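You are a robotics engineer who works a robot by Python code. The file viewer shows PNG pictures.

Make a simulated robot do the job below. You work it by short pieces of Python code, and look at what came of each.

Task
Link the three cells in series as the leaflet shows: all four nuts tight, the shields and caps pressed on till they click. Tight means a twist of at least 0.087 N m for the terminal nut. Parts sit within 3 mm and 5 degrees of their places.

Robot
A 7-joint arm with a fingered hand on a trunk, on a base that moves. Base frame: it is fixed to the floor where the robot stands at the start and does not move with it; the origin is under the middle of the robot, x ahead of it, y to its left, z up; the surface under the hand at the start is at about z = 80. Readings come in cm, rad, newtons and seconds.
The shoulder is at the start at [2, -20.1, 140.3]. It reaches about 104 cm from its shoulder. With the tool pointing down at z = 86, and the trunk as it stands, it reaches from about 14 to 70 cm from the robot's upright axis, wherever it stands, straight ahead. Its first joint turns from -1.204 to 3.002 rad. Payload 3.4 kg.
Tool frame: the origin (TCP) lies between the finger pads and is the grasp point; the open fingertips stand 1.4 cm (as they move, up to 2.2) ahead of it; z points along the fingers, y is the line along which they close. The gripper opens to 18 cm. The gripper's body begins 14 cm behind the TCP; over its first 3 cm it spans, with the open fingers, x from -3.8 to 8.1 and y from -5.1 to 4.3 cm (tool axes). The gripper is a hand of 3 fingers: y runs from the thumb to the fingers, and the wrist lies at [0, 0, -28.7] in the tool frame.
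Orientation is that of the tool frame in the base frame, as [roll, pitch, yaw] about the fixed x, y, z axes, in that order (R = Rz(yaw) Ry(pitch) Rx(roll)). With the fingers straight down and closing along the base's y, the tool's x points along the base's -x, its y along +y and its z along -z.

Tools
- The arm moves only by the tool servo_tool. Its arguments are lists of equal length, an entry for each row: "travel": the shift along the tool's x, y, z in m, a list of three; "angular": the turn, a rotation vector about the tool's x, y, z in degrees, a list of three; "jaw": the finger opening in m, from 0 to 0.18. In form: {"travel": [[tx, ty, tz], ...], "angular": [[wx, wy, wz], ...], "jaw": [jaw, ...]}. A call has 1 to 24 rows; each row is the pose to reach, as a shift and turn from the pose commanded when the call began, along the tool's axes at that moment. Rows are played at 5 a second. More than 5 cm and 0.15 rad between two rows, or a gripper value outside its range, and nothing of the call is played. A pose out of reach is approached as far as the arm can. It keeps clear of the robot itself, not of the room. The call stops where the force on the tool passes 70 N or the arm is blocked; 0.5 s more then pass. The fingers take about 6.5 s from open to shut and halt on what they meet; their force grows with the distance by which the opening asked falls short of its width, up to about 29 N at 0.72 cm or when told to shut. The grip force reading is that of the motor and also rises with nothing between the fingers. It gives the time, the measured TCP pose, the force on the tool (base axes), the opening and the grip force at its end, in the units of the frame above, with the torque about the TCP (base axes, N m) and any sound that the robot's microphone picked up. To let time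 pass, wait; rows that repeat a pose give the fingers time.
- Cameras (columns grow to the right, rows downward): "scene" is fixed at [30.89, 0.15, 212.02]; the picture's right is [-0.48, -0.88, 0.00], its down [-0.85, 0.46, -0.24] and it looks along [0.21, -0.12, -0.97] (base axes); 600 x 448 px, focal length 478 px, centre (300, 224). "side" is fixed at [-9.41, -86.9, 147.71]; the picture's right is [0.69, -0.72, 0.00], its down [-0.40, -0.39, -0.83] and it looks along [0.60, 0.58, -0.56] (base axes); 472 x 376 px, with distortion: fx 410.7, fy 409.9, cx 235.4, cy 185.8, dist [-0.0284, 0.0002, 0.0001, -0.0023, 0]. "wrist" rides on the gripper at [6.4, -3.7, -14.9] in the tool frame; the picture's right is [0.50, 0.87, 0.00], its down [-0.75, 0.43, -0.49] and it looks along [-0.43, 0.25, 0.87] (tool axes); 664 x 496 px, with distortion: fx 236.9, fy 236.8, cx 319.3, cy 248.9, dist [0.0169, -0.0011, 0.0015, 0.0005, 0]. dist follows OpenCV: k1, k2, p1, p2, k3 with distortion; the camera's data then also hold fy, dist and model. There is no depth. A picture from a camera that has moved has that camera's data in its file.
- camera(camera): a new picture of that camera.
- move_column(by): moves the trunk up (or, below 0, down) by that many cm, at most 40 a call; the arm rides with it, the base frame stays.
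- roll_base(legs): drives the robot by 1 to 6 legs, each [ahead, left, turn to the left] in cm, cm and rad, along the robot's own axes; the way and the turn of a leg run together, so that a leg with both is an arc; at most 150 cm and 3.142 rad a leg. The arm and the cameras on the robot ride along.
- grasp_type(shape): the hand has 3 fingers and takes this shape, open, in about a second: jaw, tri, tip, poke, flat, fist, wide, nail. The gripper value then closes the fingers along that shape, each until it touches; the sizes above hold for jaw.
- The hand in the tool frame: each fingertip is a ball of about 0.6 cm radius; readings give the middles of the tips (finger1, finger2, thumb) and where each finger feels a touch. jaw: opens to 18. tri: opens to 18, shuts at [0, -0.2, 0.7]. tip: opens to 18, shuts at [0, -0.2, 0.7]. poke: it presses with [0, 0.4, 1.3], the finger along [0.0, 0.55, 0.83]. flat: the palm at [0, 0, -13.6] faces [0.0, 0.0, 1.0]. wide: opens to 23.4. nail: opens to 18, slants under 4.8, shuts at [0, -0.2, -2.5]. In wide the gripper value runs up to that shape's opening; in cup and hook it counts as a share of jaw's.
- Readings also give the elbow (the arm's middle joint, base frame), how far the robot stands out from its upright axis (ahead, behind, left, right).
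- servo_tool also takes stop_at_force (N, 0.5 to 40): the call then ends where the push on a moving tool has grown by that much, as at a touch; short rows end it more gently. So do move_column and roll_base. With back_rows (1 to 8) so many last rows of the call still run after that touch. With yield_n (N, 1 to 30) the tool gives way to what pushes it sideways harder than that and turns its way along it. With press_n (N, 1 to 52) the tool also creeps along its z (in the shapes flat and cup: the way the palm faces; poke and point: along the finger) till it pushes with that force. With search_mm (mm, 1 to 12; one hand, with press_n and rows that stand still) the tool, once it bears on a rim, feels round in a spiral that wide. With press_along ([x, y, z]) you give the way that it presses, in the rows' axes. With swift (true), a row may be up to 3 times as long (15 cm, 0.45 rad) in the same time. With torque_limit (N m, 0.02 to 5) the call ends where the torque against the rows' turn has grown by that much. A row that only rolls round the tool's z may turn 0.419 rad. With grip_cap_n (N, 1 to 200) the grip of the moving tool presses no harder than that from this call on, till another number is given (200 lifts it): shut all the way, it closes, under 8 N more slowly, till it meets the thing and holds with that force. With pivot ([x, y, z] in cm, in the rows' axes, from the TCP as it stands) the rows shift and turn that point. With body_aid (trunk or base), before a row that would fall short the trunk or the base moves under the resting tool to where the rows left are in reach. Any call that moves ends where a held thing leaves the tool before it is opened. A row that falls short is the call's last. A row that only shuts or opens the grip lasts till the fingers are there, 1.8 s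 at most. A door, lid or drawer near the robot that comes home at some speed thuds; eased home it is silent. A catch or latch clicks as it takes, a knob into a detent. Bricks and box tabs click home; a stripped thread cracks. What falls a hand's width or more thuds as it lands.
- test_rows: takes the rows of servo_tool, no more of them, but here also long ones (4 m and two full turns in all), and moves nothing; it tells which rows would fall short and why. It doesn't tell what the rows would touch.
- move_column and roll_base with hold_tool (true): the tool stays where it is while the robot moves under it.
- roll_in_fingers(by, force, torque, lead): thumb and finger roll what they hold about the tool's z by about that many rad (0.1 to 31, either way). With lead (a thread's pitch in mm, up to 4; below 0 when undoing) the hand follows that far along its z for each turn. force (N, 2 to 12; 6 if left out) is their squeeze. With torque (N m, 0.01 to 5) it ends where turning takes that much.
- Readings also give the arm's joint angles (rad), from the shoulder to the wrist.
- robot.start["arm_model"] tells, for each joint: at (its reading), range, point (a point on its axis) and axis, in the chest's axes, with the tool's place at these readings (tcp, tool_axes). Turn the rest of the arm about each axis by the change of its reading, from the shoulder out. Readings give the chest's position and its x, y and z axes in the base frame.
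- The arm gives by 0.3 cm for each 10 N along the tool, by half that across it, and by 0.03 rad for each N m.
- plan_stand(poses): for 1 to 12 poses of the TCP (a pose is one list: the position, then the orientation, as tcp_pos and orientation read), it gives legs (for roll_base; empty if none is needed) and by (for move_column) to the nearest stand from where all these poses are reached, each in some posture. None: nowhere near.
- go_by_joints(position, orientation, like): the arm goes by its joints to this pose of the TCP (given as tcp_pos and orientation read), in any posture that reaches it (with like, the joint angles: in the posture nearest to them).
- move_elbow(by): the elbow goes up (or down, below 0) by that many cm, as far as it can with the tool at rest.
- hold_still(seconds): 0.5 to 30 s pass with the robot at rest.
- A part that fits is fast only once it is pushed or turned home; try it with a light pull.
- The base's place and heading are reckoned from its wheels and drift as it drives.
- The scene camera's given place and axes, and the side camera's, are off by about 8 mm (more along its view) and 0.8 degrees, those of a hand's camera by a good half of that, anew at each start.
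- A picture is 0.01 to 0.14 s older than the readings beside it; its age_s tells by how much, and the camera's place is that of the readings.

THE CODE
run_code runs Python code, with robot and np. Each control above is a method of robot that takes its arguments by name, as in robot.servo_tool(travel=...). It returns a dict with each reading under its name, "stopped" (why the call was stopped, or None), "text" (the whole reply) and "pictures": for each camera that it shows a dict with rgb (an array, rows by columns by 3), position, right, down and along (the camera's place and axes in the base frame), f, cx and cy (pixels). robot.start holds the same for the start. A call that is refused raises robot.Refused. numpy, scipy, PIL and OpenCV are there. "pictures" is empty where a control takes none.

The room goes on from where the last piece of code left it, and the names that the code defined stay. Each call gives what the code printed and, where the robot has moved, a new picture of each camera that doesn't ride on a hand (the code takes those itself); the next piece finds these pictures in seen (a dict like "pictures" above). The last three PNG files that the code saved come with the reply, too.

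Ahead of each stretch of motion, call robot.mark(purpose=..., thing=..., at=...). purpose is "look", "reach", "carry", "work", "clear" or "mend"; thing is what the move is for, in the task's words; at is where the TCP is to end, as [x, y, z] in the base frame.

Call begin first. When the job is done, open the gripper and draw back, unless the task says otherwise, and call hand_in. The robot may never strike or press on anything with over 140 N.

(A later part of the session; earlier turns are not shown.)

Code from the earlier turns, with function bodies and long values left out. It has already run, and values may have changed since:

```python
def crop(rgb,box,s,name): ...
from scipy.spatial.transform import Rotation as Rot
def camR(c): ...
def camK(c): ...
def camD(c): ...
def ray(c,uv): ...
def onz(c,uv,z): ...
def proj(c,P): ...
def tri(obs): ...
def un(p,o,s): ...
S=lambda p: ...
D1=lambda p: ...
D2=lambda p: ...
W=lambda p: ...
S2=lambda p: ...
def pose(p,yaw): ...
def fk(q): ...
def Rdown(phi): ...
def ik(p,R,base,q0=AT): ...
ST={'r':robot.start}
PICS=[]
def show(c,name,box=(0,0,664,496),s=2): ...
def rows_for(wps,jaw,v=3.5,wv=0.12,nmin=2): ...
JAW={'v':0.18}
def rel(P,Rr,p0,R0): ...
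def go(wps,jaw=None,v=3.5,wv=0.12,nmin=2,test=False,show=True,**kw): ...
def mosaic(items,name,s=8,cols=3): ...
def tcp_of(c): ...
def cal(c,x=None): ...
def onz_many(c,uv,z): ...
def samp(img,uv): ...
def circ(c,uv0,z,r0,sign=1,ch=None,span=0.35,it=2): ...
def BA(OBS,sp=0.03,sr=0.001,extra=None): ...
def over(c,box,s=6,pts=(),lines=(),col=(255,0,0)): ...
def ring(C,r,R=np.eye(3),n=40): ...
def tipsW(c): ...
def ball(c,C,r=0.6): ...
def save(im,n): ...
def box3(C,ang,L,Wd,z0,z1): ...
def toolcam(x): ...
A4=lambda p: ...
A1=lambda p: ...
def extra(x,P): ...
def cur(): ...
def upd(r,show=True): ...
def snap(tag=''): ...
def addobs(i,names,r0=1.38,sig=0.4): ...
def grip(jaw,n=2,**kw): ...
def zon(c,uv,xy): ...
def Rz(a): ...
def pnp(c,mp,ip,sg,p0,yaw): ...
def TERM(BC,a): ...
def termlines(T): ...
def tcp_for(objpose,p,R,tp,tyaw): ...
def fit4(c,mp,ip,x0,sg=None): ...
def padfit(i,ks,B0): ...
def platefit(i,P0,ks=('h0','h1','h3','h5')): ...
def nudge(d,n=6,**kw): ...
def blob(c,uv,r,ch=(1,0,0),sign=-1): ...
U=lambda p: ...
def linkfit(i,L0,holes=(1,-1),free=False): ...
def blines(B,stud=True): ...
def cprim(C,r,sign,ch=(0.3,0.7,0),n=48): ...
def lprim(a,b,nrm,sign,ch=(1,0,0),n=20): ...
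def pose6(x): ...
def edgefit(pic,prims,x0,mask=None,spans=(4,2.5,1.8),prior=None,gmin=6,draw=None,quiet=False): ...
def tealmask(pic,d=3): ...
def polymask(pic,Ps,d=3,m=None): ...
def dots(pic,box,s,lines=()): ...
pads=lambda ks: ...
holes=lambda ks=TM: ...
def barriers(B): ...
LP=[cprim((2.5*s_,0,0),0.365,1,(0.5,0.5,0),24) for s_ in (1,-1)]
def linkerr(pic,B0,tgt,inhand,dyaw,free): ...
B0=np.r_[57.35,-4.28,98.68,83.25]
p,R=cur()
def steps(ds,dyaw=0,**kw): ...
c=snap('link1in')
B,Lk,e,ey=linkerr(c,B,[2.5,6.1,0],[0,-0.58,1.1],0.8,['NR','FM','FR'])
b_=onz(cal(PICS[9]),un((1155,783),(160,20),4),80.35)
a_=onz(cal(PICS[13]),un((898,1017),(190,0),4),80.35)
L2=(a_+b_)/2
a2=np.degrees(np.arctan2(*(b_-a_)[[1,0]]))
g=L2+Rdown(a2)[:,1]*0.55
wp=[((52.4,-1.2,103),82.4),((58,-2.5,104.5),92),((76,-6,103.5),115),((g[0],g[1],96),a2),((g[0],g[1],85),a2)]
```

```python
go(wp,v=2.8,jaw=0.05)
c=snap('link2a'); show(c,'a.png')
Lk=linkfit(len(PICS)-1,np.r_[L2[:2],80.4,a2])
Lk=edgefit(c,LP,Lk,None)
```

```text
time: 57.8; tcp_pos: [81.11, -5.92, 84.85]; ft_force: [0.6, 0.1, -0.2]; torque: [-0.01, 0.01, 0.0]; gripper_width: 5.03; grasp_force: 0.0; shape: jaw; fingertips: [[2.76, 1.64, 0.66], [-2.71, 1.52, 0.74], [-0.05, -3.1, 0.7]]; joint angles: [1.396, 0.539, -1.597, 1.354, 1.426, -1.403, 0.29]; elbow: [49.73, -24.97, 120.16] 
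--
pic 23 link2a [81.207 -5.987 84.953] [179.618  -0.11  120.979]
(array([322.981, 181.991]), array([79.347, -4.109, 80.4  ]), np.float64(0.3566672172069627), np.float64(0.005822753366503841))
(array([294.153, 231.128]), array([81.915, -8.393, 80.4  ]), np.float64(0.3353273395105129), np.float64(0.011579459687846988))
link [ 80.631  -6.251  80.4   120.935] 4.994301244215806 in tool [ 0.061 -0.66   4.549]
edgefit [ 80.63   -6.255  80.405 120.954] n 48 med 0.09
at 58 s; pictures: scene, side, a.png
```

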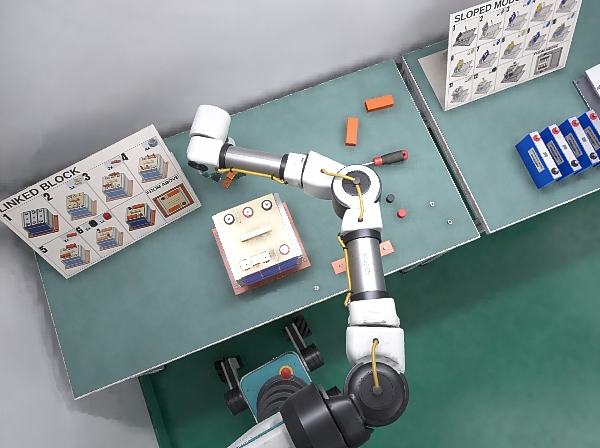

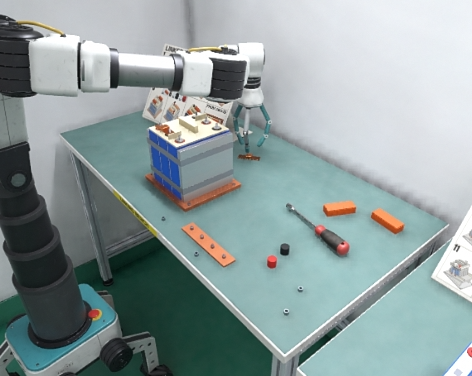

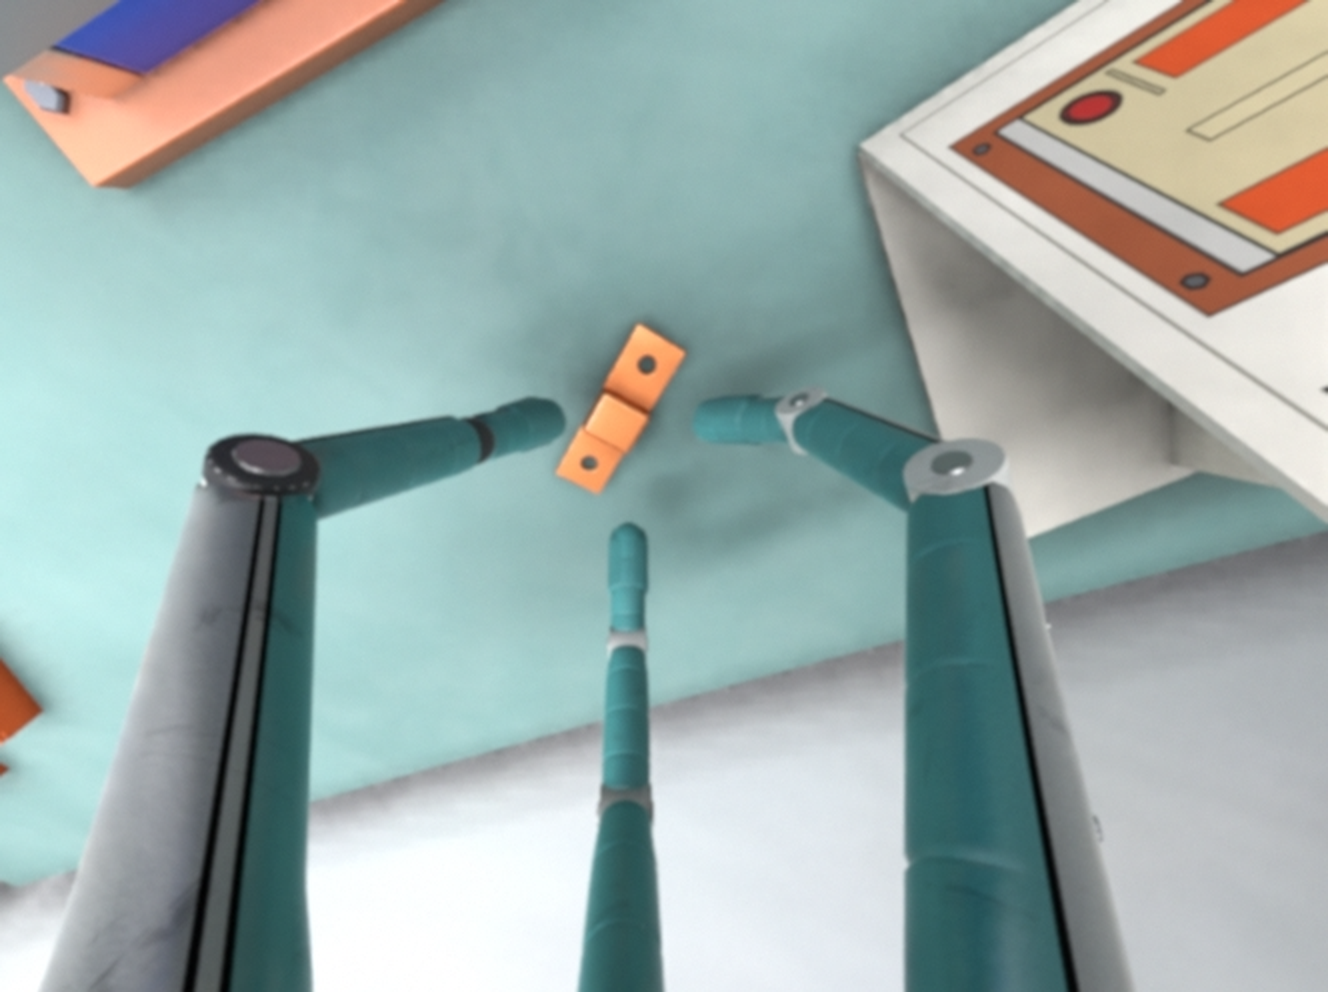

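```python
g=Lk[:3]+Rdown(Lk[3])[:,1]*0.6;p,R=cur();d=(g-p)*0.6
steps([(d[0],d[1],-z) for z in (0.5,1.2,1.9,2.5,2.9,3.15,3.35,3.55,3.75)],0,stop_at_force=3)
c=snap('link2b');Lk=edgefit(c,LP,Lk,None);print(c['R'].T@(Lk[:3]-c['p']))
if abs((c['R'].T@(Lk[:3]-c['p']))[2]-1.1)<0.25:
    JAW['v']=0.0
    upd(robot.servo_tool(travel=[[0,0,-0.0006]]*6,angular=[[0,0,0]]*6,jaw=[0.05,0,0,0,0,0],grip_cap_n=7))
    c=snap('link2grip')
show(c,'a.png',(230,150,400,300),7)
```

```text
time: 60.6; tcp_pos: [81.11, -6.02, 81.41]; ft_force: [-0.8, -0.7, 1.8]; torque: [0.0, 0.05, 0.01]; gripper_width: 5.07; grasp_force: 0.0; shape: jaw; fingertips: [[2.76, 1.64, 0.66], [-2.71, 1.52, 0.74], [-0.05, -3.1, 0.7]]; touch: [-, -, [-0.1, -3.27, 1.43]]; joint angles: [1.358, 0.517, -1.627, 1.307, 1.41, -1.346, 0.274]; elbow: [49.63, -24.14, 118.74]; stopped in row 9: the force on the tool changed by as much as was asked; the commanded pose now lies on the row's line, as far along as the tool got 
--
pic 24 link2b [81.097 -6.105 81.368] [179.744  -0.076 121.039]
edgefit [ 80.516  -6.385  80.371 120.933] n 48 med 0.1
[ 0.058 -0.647  0.994]
time: 63.2; tcp_pos: [81.09, -6.03, 81.48]; ft_force: [0.5, -0.7, 0.9]; mean force: [0.22, 0.0, 0.51]; torque: [0.02, -0.03, 0.01]; gripper_width: 2.63; grasp_force: 5.1; shape: jaw; fingertips: [[1.56, 1.14, 0.62], [-1.38, 1.07, 0.71], [0.03, -1.81, 0.67]]; touch: [[1.51, 0.82, 1.13], [-1.37, 0.82, 1.11], [0.01, -1.39, 0.71]]; joint angles: [1.358, 0.52, -1.627, 1.314, 1.408, -1.346, 0.278]; elbow: [49.5, -24.2, 118.7] 
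--
pic 25 link2grip [81.1   -5.977 81.544] [179.574  -0.125 121.072]
at 63 s; pictures: scene, side, a.png
```

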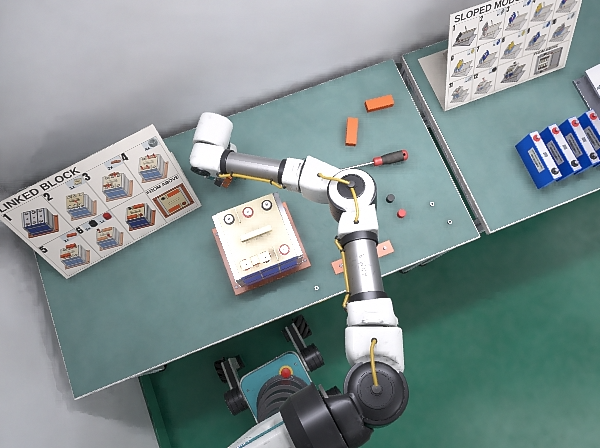

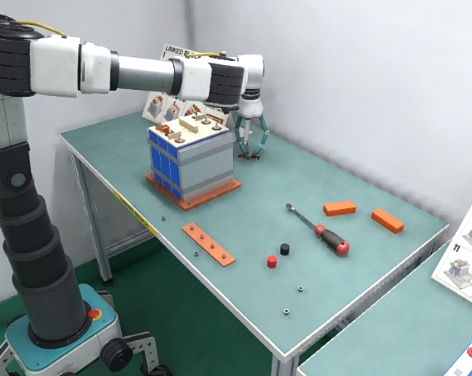

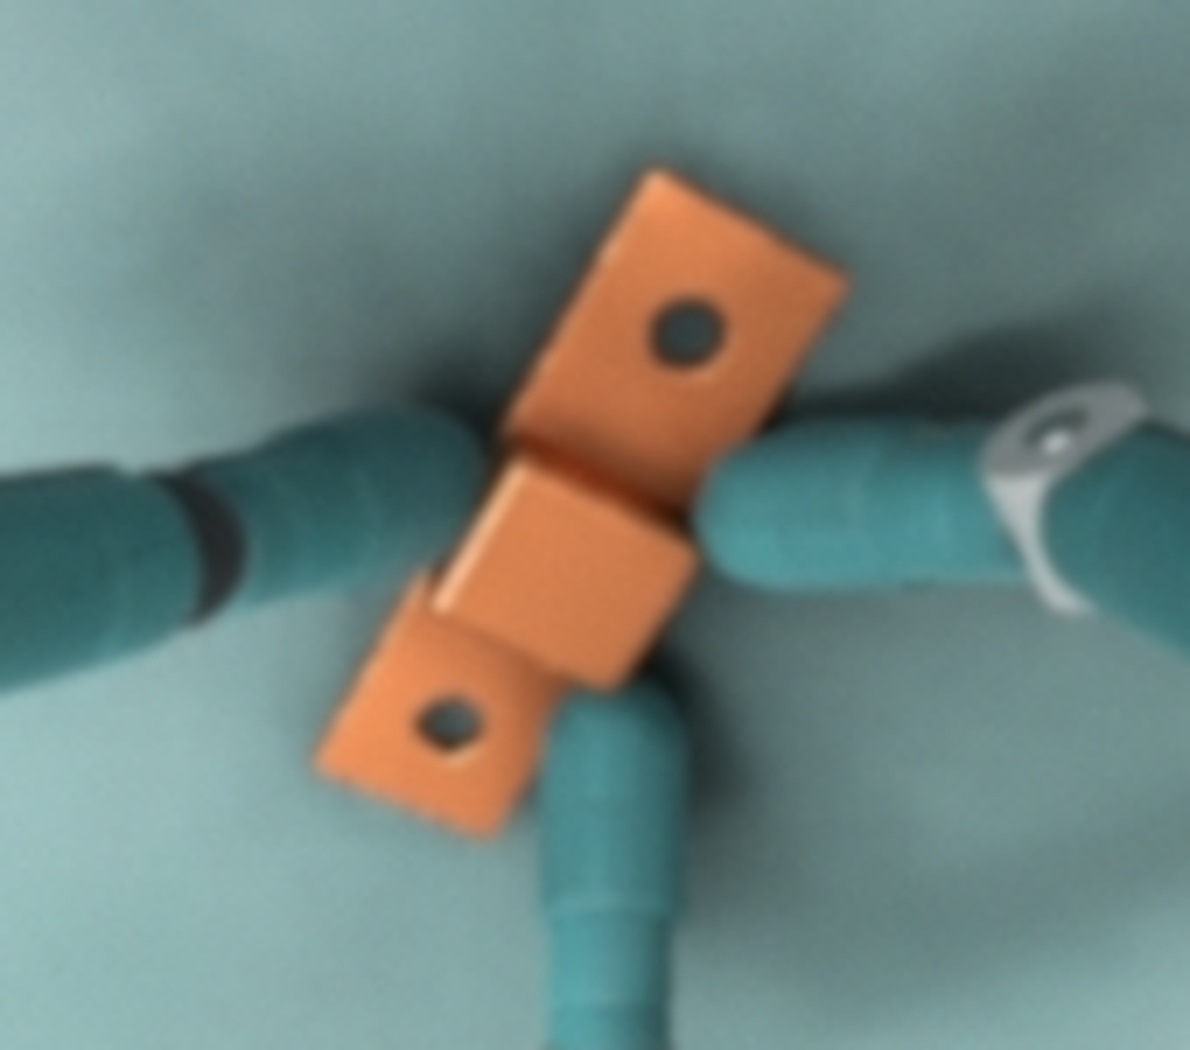

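```python
tF=B0[:3]+Rz(B0[3])@[-2.5,-6.1,0];print(tF)
robot.mark(purpose='carry',thing='second link',at=[tF[0]+0.4,tF[1],100.1])
upd(robot.servo_tool(travel=[[0,0,0],[0,0,0],[0,0,-0.004],[0,0,-0.012],[0,0,-0.024],[0,0,-0.04]],angular=[[0,0,0]]*6,jaw=[0]*6))
c=snap('link2lift');show(c,'a.png',(230,150,400,300),5)
x0=np.r_[c['p']+c['R']@[0.02,-0.38,1.1],121]
Lk=edgefit(c,LP,x0,None);ih=c['R'].T@(Lk[:3]-c['p']);dy=Lk[3]-np.degrees(np.arctan2(c['R'][1,0],c['R'][0,0]));print(ih,dy)
if ST['r']['gripper_width']>2 and abs(ih[2]-1.1)<0.4:
    ih[2]=1.1;ph=83.25-dy;g=tF-Rdown(ph)@ih
    go([((80,-6.2,98),112),((73,-7,103.7),96),((65,-7.5,103.4),ph+2),((g[0],g[1],102.0),ph)],v=2.8,wv=0.1)
    c=snap('link2over');B,Lk,e,ey=linkerr(c,B0,[-2.5,-6.1,0],ih,dy,['NR','FL'])
    save(over(c,(100,40,460,320),4,(),blines(B),(0,255,0)),'b.png')
```

```text
[63.114 -7.48  98.68 ]
time: 65.0; tcp_pos: [81.0, -5.89, 85.43]; ft_force: [-0.4, 0.8, 0.2]; torque: [0.03, 0.05, 0.02]; gripper_width: 2.6; grasp_force: 7.1; shape: jaw; fingertips: [[1.6, 0.9, 0.62], [-1.44, 1.0, 0.67], [-0.04, -1.85, 0.74]]; touch: [[1.61, 0.68, 1.33], [-1.51, 0.75, 1.23], [0.0, -1.53, 0.82]]; joint angles: [1.403, 0.539, -1.599, 1.36, 1.429, -1.414, 0.293]; elbow: [50.11, -24.73, 120.42] 
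--
pic 26 link2lift [81.018 -5.939 85.45 ] [179.86    0.012 120.958]
edgefit [ 80.495  -6.08   84.656 121.579] n 43 med 0.19
[ 0.148 -0.523  0.793] 0.621216090119205
time: 68.2; tcp_pos: [63.48, -7.86, 102.2]; ft_force: [0.3, 0.6, -0.5]; torque: [0.04, 0.02, -0.02]; gripper_width: 2.66; grasp_force: 4.7; shape: jaw; fingertips: [[1.6, 0.9, 0.62], [-1.45, 0.99, 0.71], [-0.04, -1.85, 0.74]]; touch: [[1.72, 0.76, 1.3], [-1.51, 0.69, 1.2], [0.05, -1.5, 0.71]]; joint angles: [1.616, 0.925, -1.487, 2.126, 1.635, -1.656, 1.325]; elbow: [41.45, -36.65, 128.29] 
--
pic 27 link2over [ 63.595  -7.833 102.219] [-179.798    0.196   83.087]
edgefit [57.392 -4.267 98.733 83.327] n 238 med 0.15
edgefit [ 63.213  -7.726 101.12   84.619] n 34 med 0.17
inhand [ 0.064 -0.388  1.1  ] 1.5322154988100465 err [ 0.052 -0.267  2.388] 1.292052224687069
at 68 s; pictures: scene, side, a.png, b.png
```

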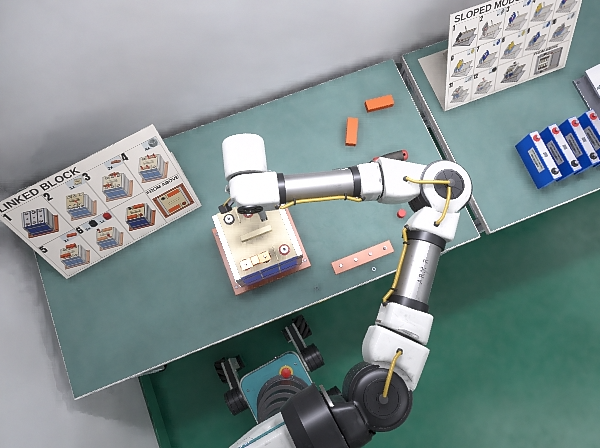

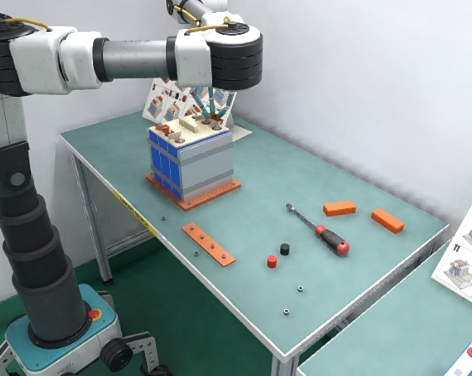

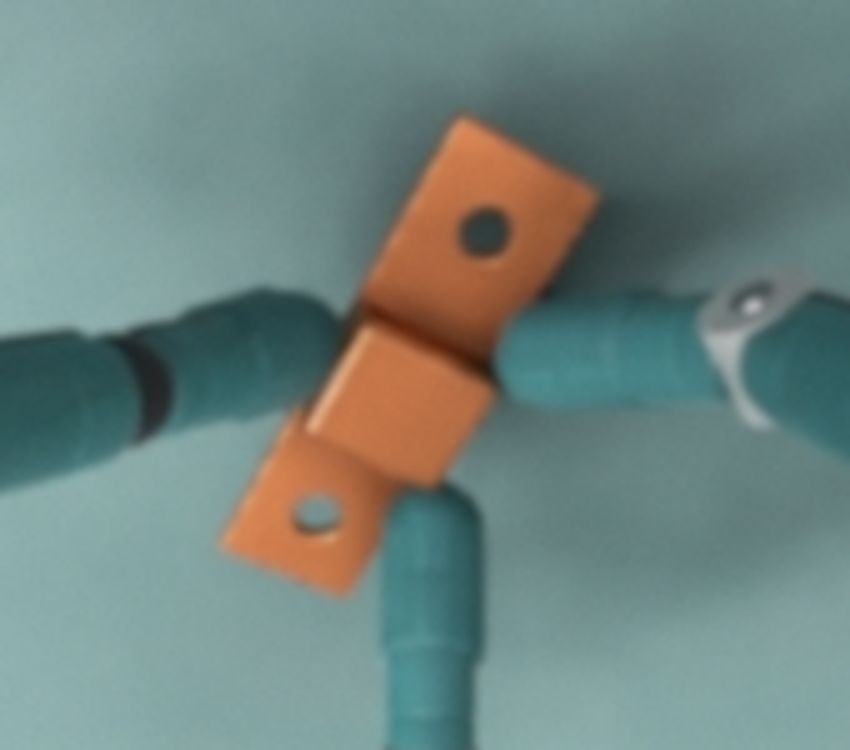

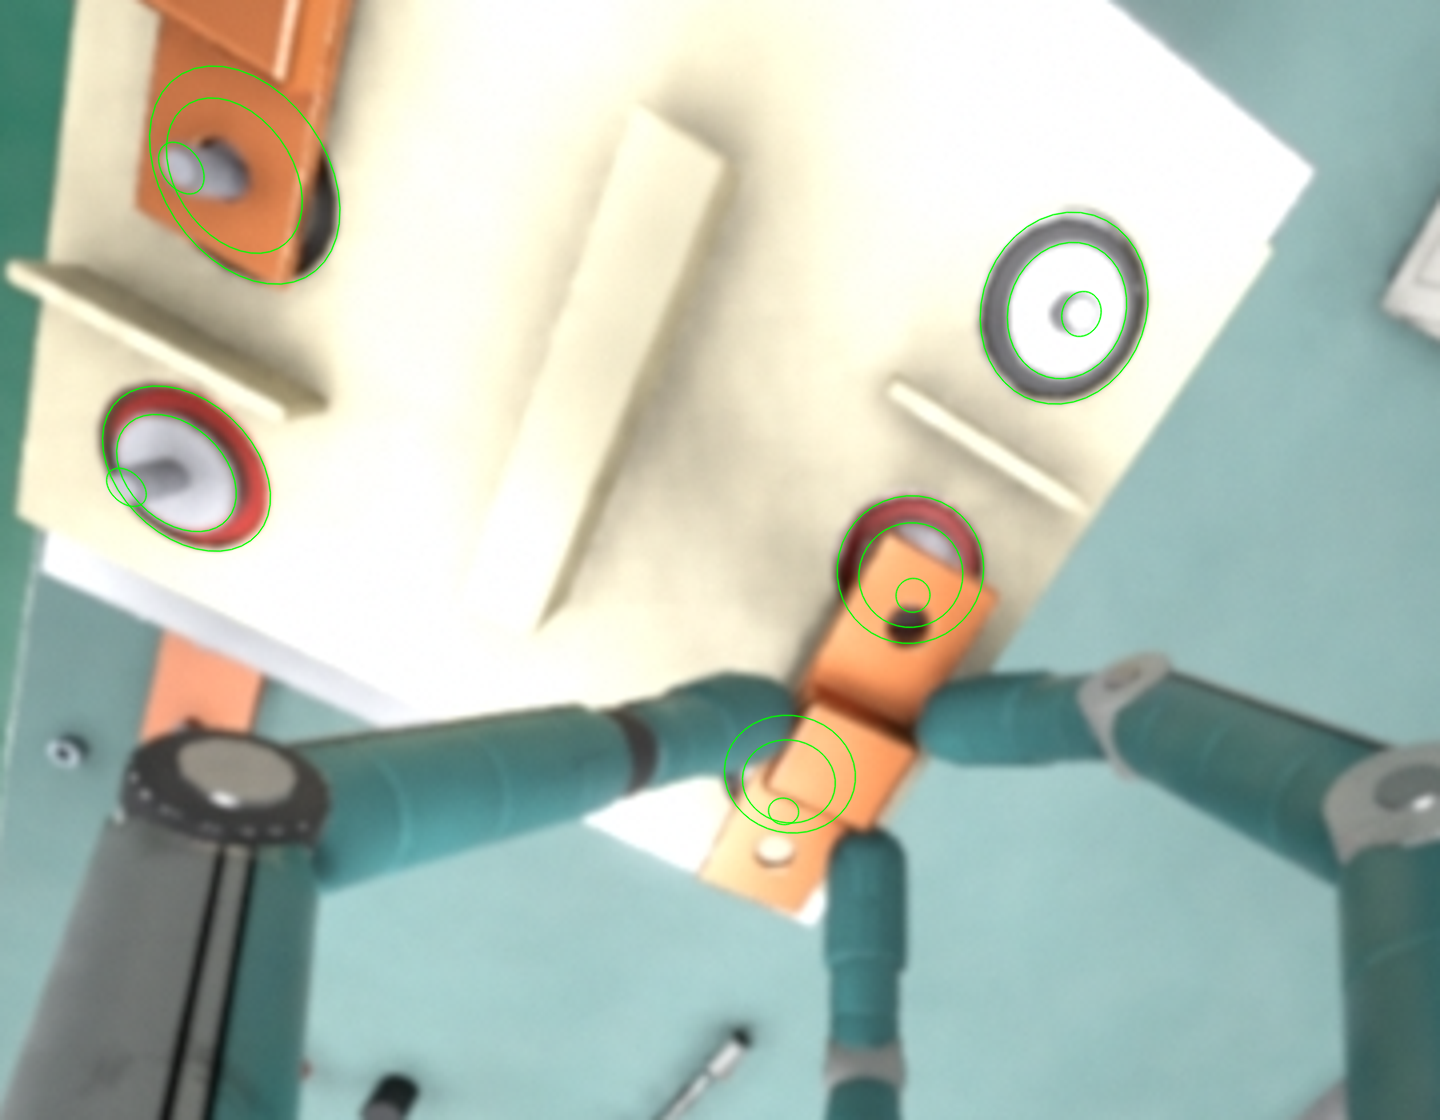

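```python
def linkerr2(pic,B,tgt,uv1,uv2,zt=1.12):
    c=cal(pic);z=pic['p'][2]-zt;a=onz(c,uv1,z);b=onz(c,uv2,z);m=(a+b)/2;yw=np.degrees(np.arctan2(*(a-b)[[1,0]]))
    e=m-(B[:3]+Rz(B[3])@tgt);print('len',np.linalg.norm(a-b),'err',e,yw-B[3]);return e,yw-B[3]
e,ey=linkerr2(PICS[27],B,[-2.5,-6.1,0],(326.45,195.8),(293.05,252.4))
steps([(-0.8*e[0],-0.8*e[1],-z) for z in (0.15,0.45,0.65)],-0.8*ey)
c=snap('link2over2');B,Lk,e_,ey_=linkerr(c,B,[-2.5,-6.1,0],[0.03,-0.39,1.12],1.0,['NR','FL'])
e,ey=linkerr2(c,B,[-2.5,-6.1,0],(326.45,195.8),(293.05,252.4))
save(over(c,(260,150,380,290),8,(),blines(B)[12:],(0,255,0)),'b.png')
```

```text
len 5.071538114481988 err [-0.001 -0.276  2.366] 0.6678430090430965
time: 69.3; tcp_pos: [63.69, -7.55, 101.57]; ft_force: [0.2, -0.1, -0.1]; torque: [-0.02, 0.01, 0.0]; gripper_width: 2.66; grasp_force: 5.0; shape: jaw; fingertips: [[1.6, 0.9, 0.62], [-1.45, 0.99, 0.71], [-0.04, -1.85, 0.74]]; touch: [[1.69, 0.66, 1.36], [-1.38, 0.63, 1.21], [0.0, -1.57, 0.74]]; joint angles: [1.604, 0.922, -1.496, 2.131, 1.614, -1.646, 1.347]; elbow: [41.35, -36.89, 127.79] 
--
pic 28 link2over2 [ 63.655  -7.589 101.527] [179.911   0.275  82.153]
edgefit [57.417 -4.224 98.771 83.268] n 236 med 0.2
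edgefit [ 63.224  -7.473 100.406  83.021] n 39 med 0.2
inhand [ 0.062 -0.444  1.119] 0.8682671615257789 err [ 0.043 -0.051  1.636] -0.24663377949481458
len 5.073879612881624 err [ 0.045 -0.064  1.636] -0.1904893713400213
at 69 s; pictures: scene, side, b.png
```

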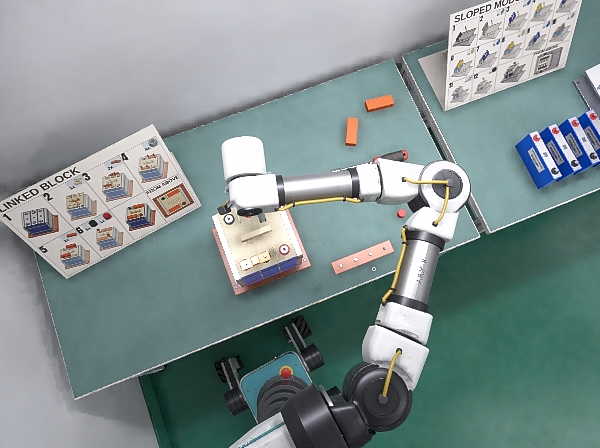

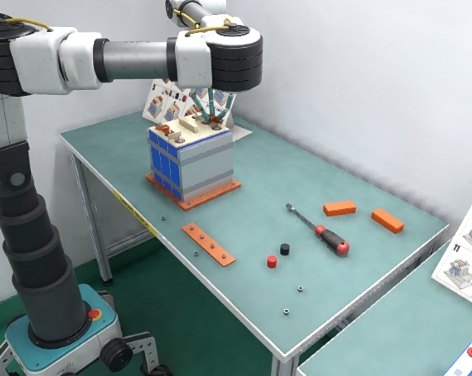

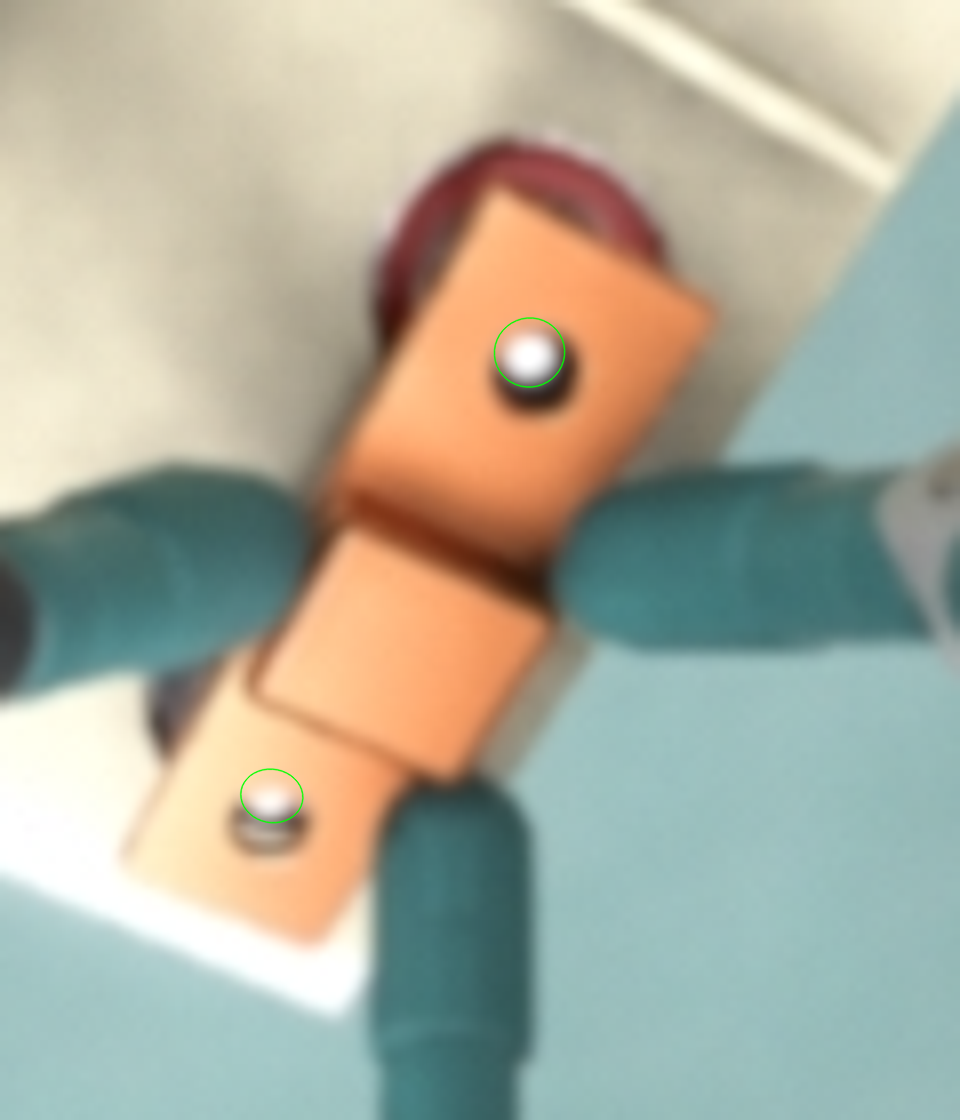

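```python
steps([(-0.02,0.04,-z) for z in (0.1,0.25,0.4,0.6,0.8,1.0,1.2,1.4,1.6)],0.0,stop_at_force=2.5)
c=snap('link2in'); show(c,'a.png',(260,150,380,290),8)
B,Lk,e_,ey_=linkerr(c,B,[-2.5,-6.1,0],[0.03,-0.39,1.12],1.0,['NR','FL'])
```

```text
time: 71.1; tcp_pos: [63.51, -7.33, 100.84]; ft_force: [-2.7, 0.8, -0.4]; torque: [0.02, 0.02, 0.09]; gripper_width: 2.57; grasp_force: 7.0; shape: jaw; fingertips: [[1.37, 0.61, 0.55], [-1.62, 1.18, 0.69], [-0.03, -1.74, 0.61]]; touch: [[0.94, 0.52, 0.69], [-1.55, 0.79, 1.3], [-0.03, -1.35, 0.64]]; joint angles: [1.59, 0.92, -1.499, 2.133, 1.6, -1.637, 1.349]; elbow: [41.4, -36.55, 127.37]; stopped in row 6: the force on the tool changed by as much as was asked; the commanded pose now lies on the row's line, as far along as the tool got 
--
pic 29 link2in [ 63.535  -7.477 100.635] [179.845   0.134  82.307]
edgefit [57.419 -4.311 98.603 83.261] n 221 med 0.19
edgefit [63.193 -7.384 99.514 84.2  ] n 25 med 0.27
inhand [ 0.049 -0.355  1.12 ] 1.8928738696981782 err [0.009 0.126 0.91 ] 0.9393306430055759
at 71 s; pictures: scene, side, a.png
```

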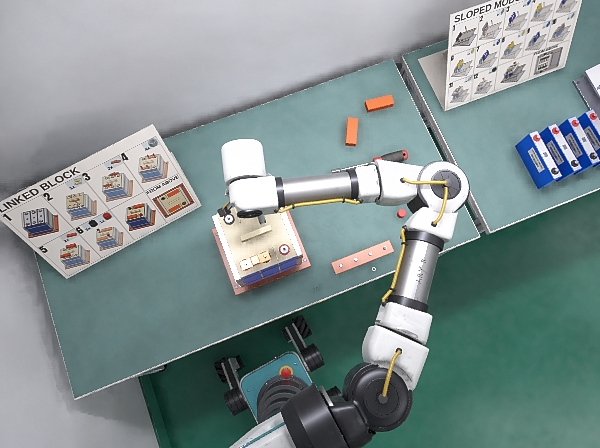

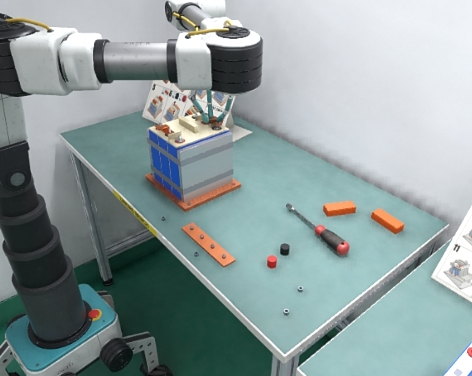

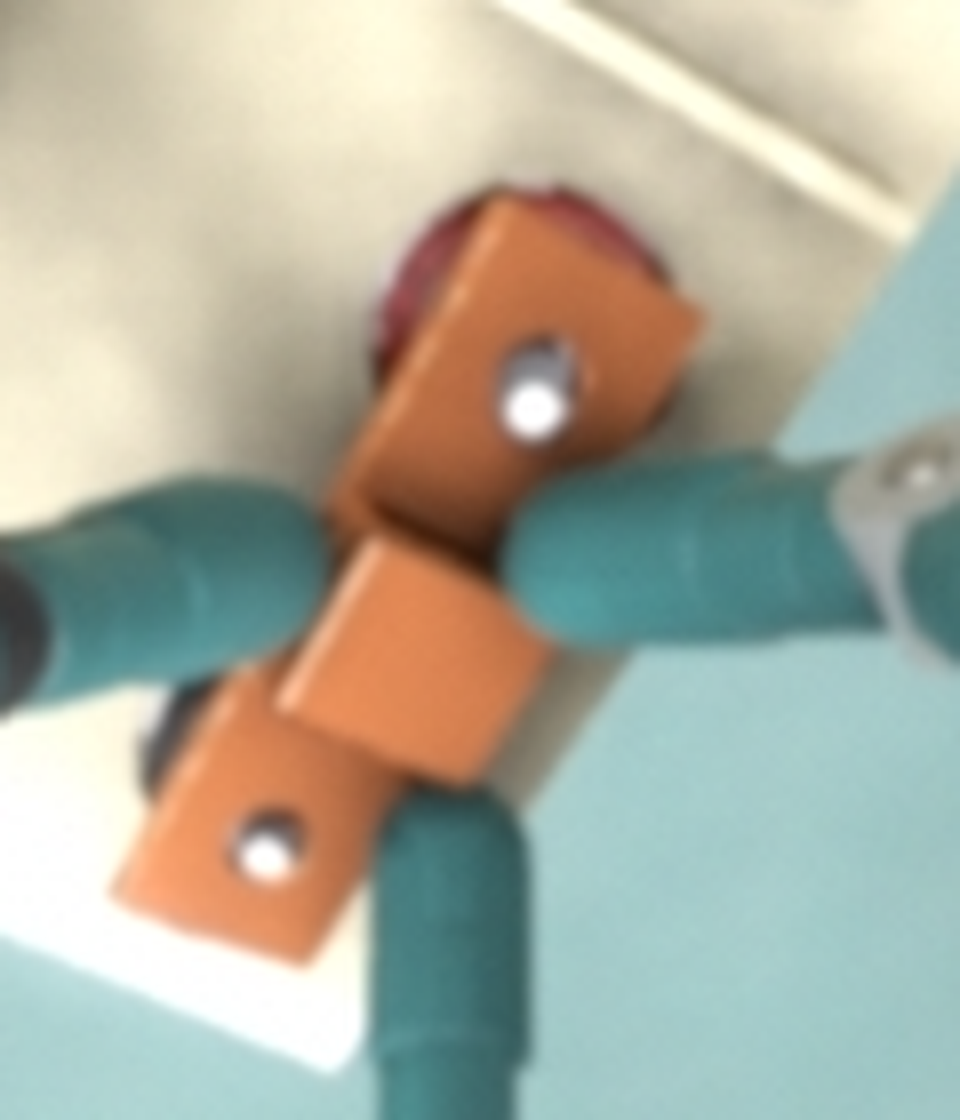

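```python
robot.mark(purpose='clear',thing='second link',at=[63.5,-7.5,104])
grip(0.045,1)
c=snap('link2rel'); show(c,'a.png',(260,150,380,290),8)
B,Lk,e_,ey_=linkerr(c,B,[-2.5,-6.1,0],[0.03,-0.39,1.7],1.0,['NR','FL'])
t=B[:3]+Rz(B[3])@[-2.5,-6.1,0]
save(over(c,(260,150,380,290),8,(),box3(t,B[3],7.4,2.2,t[2]+0.3,t[2]+0.3)[:1]+box3(t,B[3],1.8,2.2,t[2]+1.2,t[2]+1.2)[:1],(0,255,0)),'b.png')
```

```text
time: 72.6; tcp_pos: [63.61, -7.35, 100.73]; ft_force: [-0.9, 0.6, 0.1]; mean force: [-0.83, 0.0, -0.15]; torque: [-0.01, 0.02, -0.01]; gripper_width: 4.42; grasp_force: 0.0; shape: jaw; fingertips: [[2.51, 1.38, 0.7], [-2.4, 1.46, 0.69], [0.06, -2.9, 0.79]]; joint angles: [1.59, 0.92, -1.499, 2.133, 1.599, -1.637, 1.349]; elbow: [41.4, -36.55, 127.37] 
--
pic 30 link2rel [ 63.584  -7.402 100.707] [179.841   0.235  82.149]
edgefit [57.377 -4.196 98.659 83.256] n 220 med 0.19
edgefit [63.201 -7.389 99.006 82.95 ] n 43 med 0.36
inhand [-0.033 -0.386  1.7  ] 0.8012208331709587 err [0.059 0.006 0.347] -0.3061660292188719
at 73 s; pictures: scene, side, a.png, b.png
```

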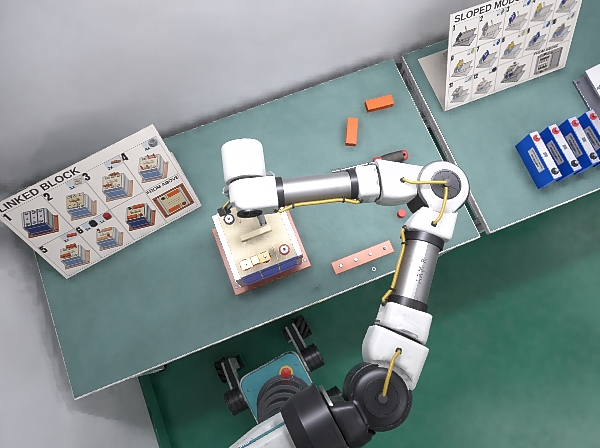

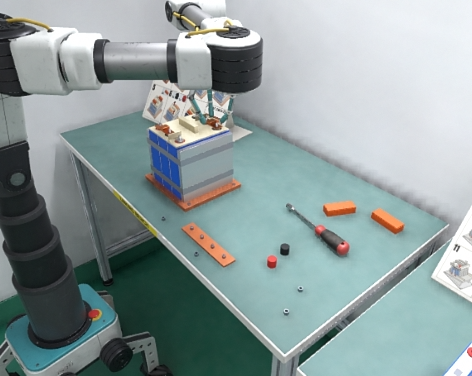

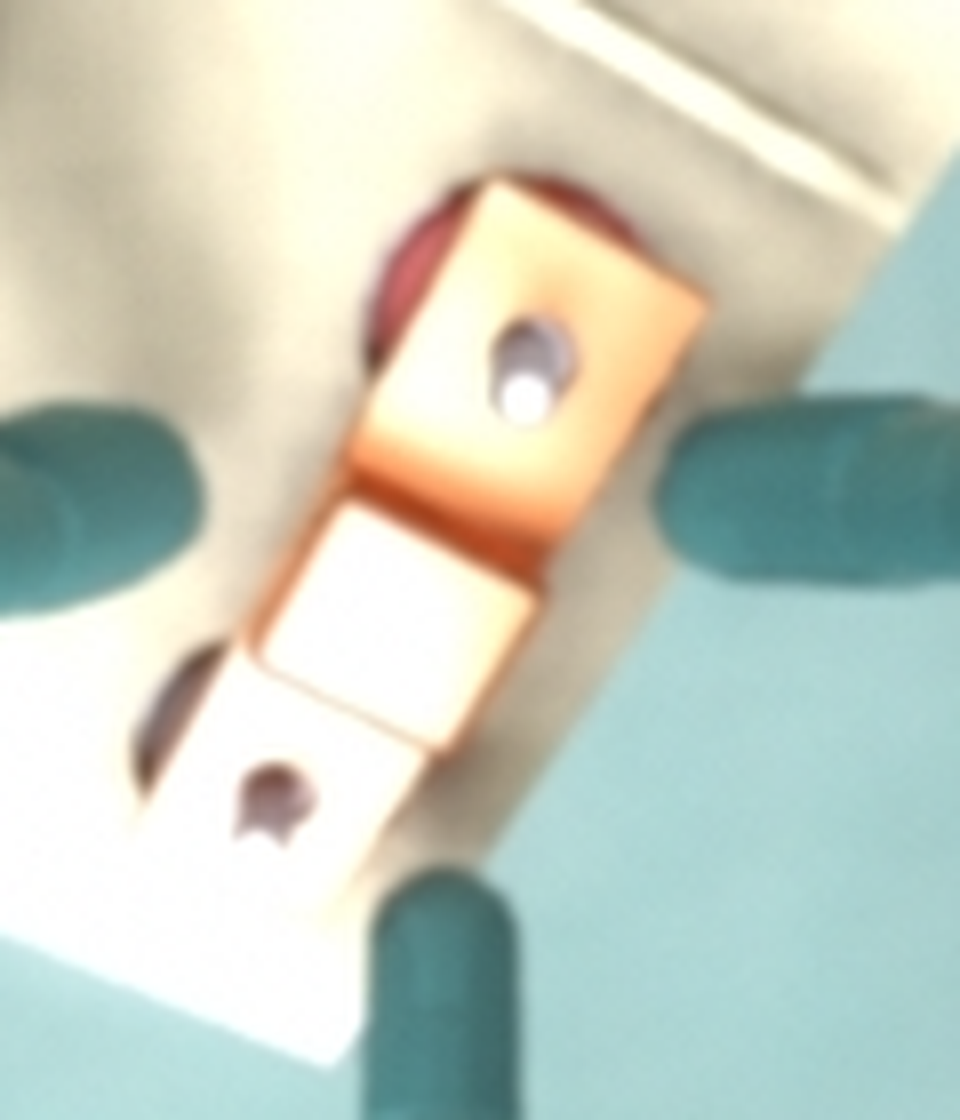

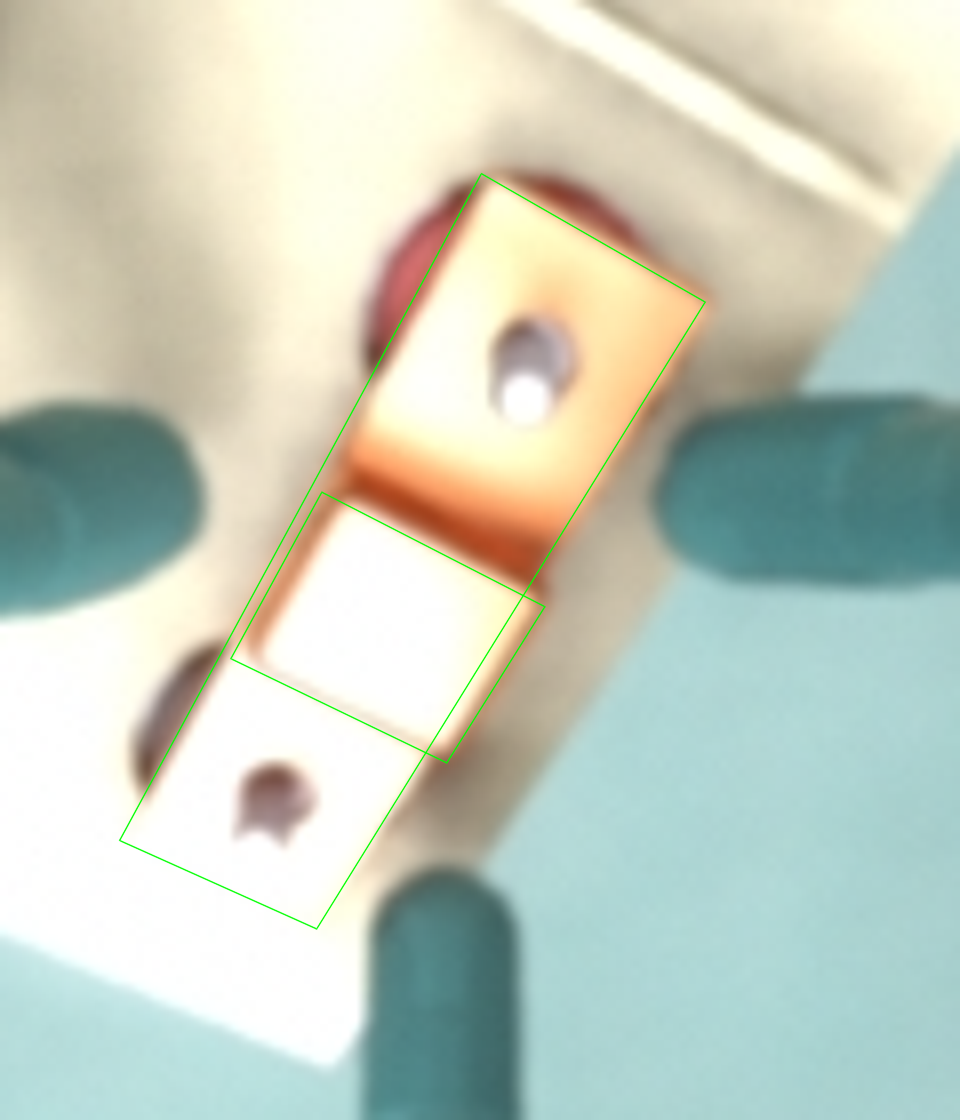

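```python
NUT={'A':onz(cal(PICS[2]),W((651,51.5)),80.7),'B':onz(cal(PICS[13]),W((261,376)),80.7),'C':onz(cal(PICS[1]),W((535,278.5)),80.7),'D':onz(cal(PICS[1]),W((552,187)),80.7)};print(NUT)
go([((63.5,-7.5,103),83),((62,-8,105),88)],v=2)
c=snap('afterlinks'); show(c,'a.png')
robot.mark(purpose='reach',thing='terminal nut',at=[39.6,-12.7,81.5])
upd(robot.roll_base(legs=[[-15,0,0]]));print(ST['r']['robot x, y, heading'],ST['r']['chest position'])
upd(robot.grasp_type(shape='tip'));JAW['v']=0.18
c=snap('standB'); show(c,'b.png')
```

```text
{'A': array([ 39.72 , -12.599,  80.7  ]), 'B': array([ 36.867, -29.493,  80.7  ]), 'C': array([ 45.441, -54.04 ,  80.7  ]), 'D': array([ 38.347, -55.665,  80.7  ])}
time: 73.8; tcp_pos: [61.94, -7.96, 105.19]; ft_force: [0.1, -0.1, 0.5]; torque: [-0.01, 0.04, 0.02]; gripper_width: 4.37; grasp_force: 0.0; shape: jaw; fingertips: [[2.51, 1.38, 0.7], [-2.4, 1.46, 0.69], [0.06, -2.9, 0.79]]; joint angles: [1.648, 0.953, -1.436, 2.171, 1.693, -1.698, 1.265]; elbow: [40.74, -37.51, 129.07] 
--
pic 31 afterlinks [ 62.096  -8.034 105.126] [179.907  -0.27   87.869]
time: 75.5; tcp_pos: [46.69, -7.97, 105.2]; ft_force: [-0.3, -0.1, 0.0]; torque: [0.01, -0.01, 0.01]; gripper_width: 4.37; grasp_force: 0.1; shape: jaw; fingertips: [[2.51, 1.38, 0.7], [-2.48, 1.38, 0.66], [0.06, -2.9, 0.79]]; joint angles: [1.646, 0.953, -1.436, 2.171, 1.693, -1.698, 1.267]; elbow: [25.12, -37.53, 128.98] 
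--
[-2.19, 12.09, -0.0] [-1.42, 11.66, 127.41]
time: 76.4; tcp_pos: [46.74, -7.97, 105.19]; ft_force: [-0.2, 0.4, -0.1]; torque: [-0.02, 0.01, 0.01]; gripper_width: 17.98; grasp_force: 0.0; shape: tip; fingertips: [[8.28, 4.82, 0.78], [-8.33, 4.84, 0.84], [-0.03, -9.57, 0.79]]; joint angles: [1.646, 0.953, -1.436, 2.171, 1.693, -1.698, 1.267]; elbow: [25.12, -37.53, 128.98] 
--
pic 32 standB [ 46.8    -8.032 105.144] [179.857  -0.316  87.868]
at 76 s; pictures: scene, side, a.png, b.png
```

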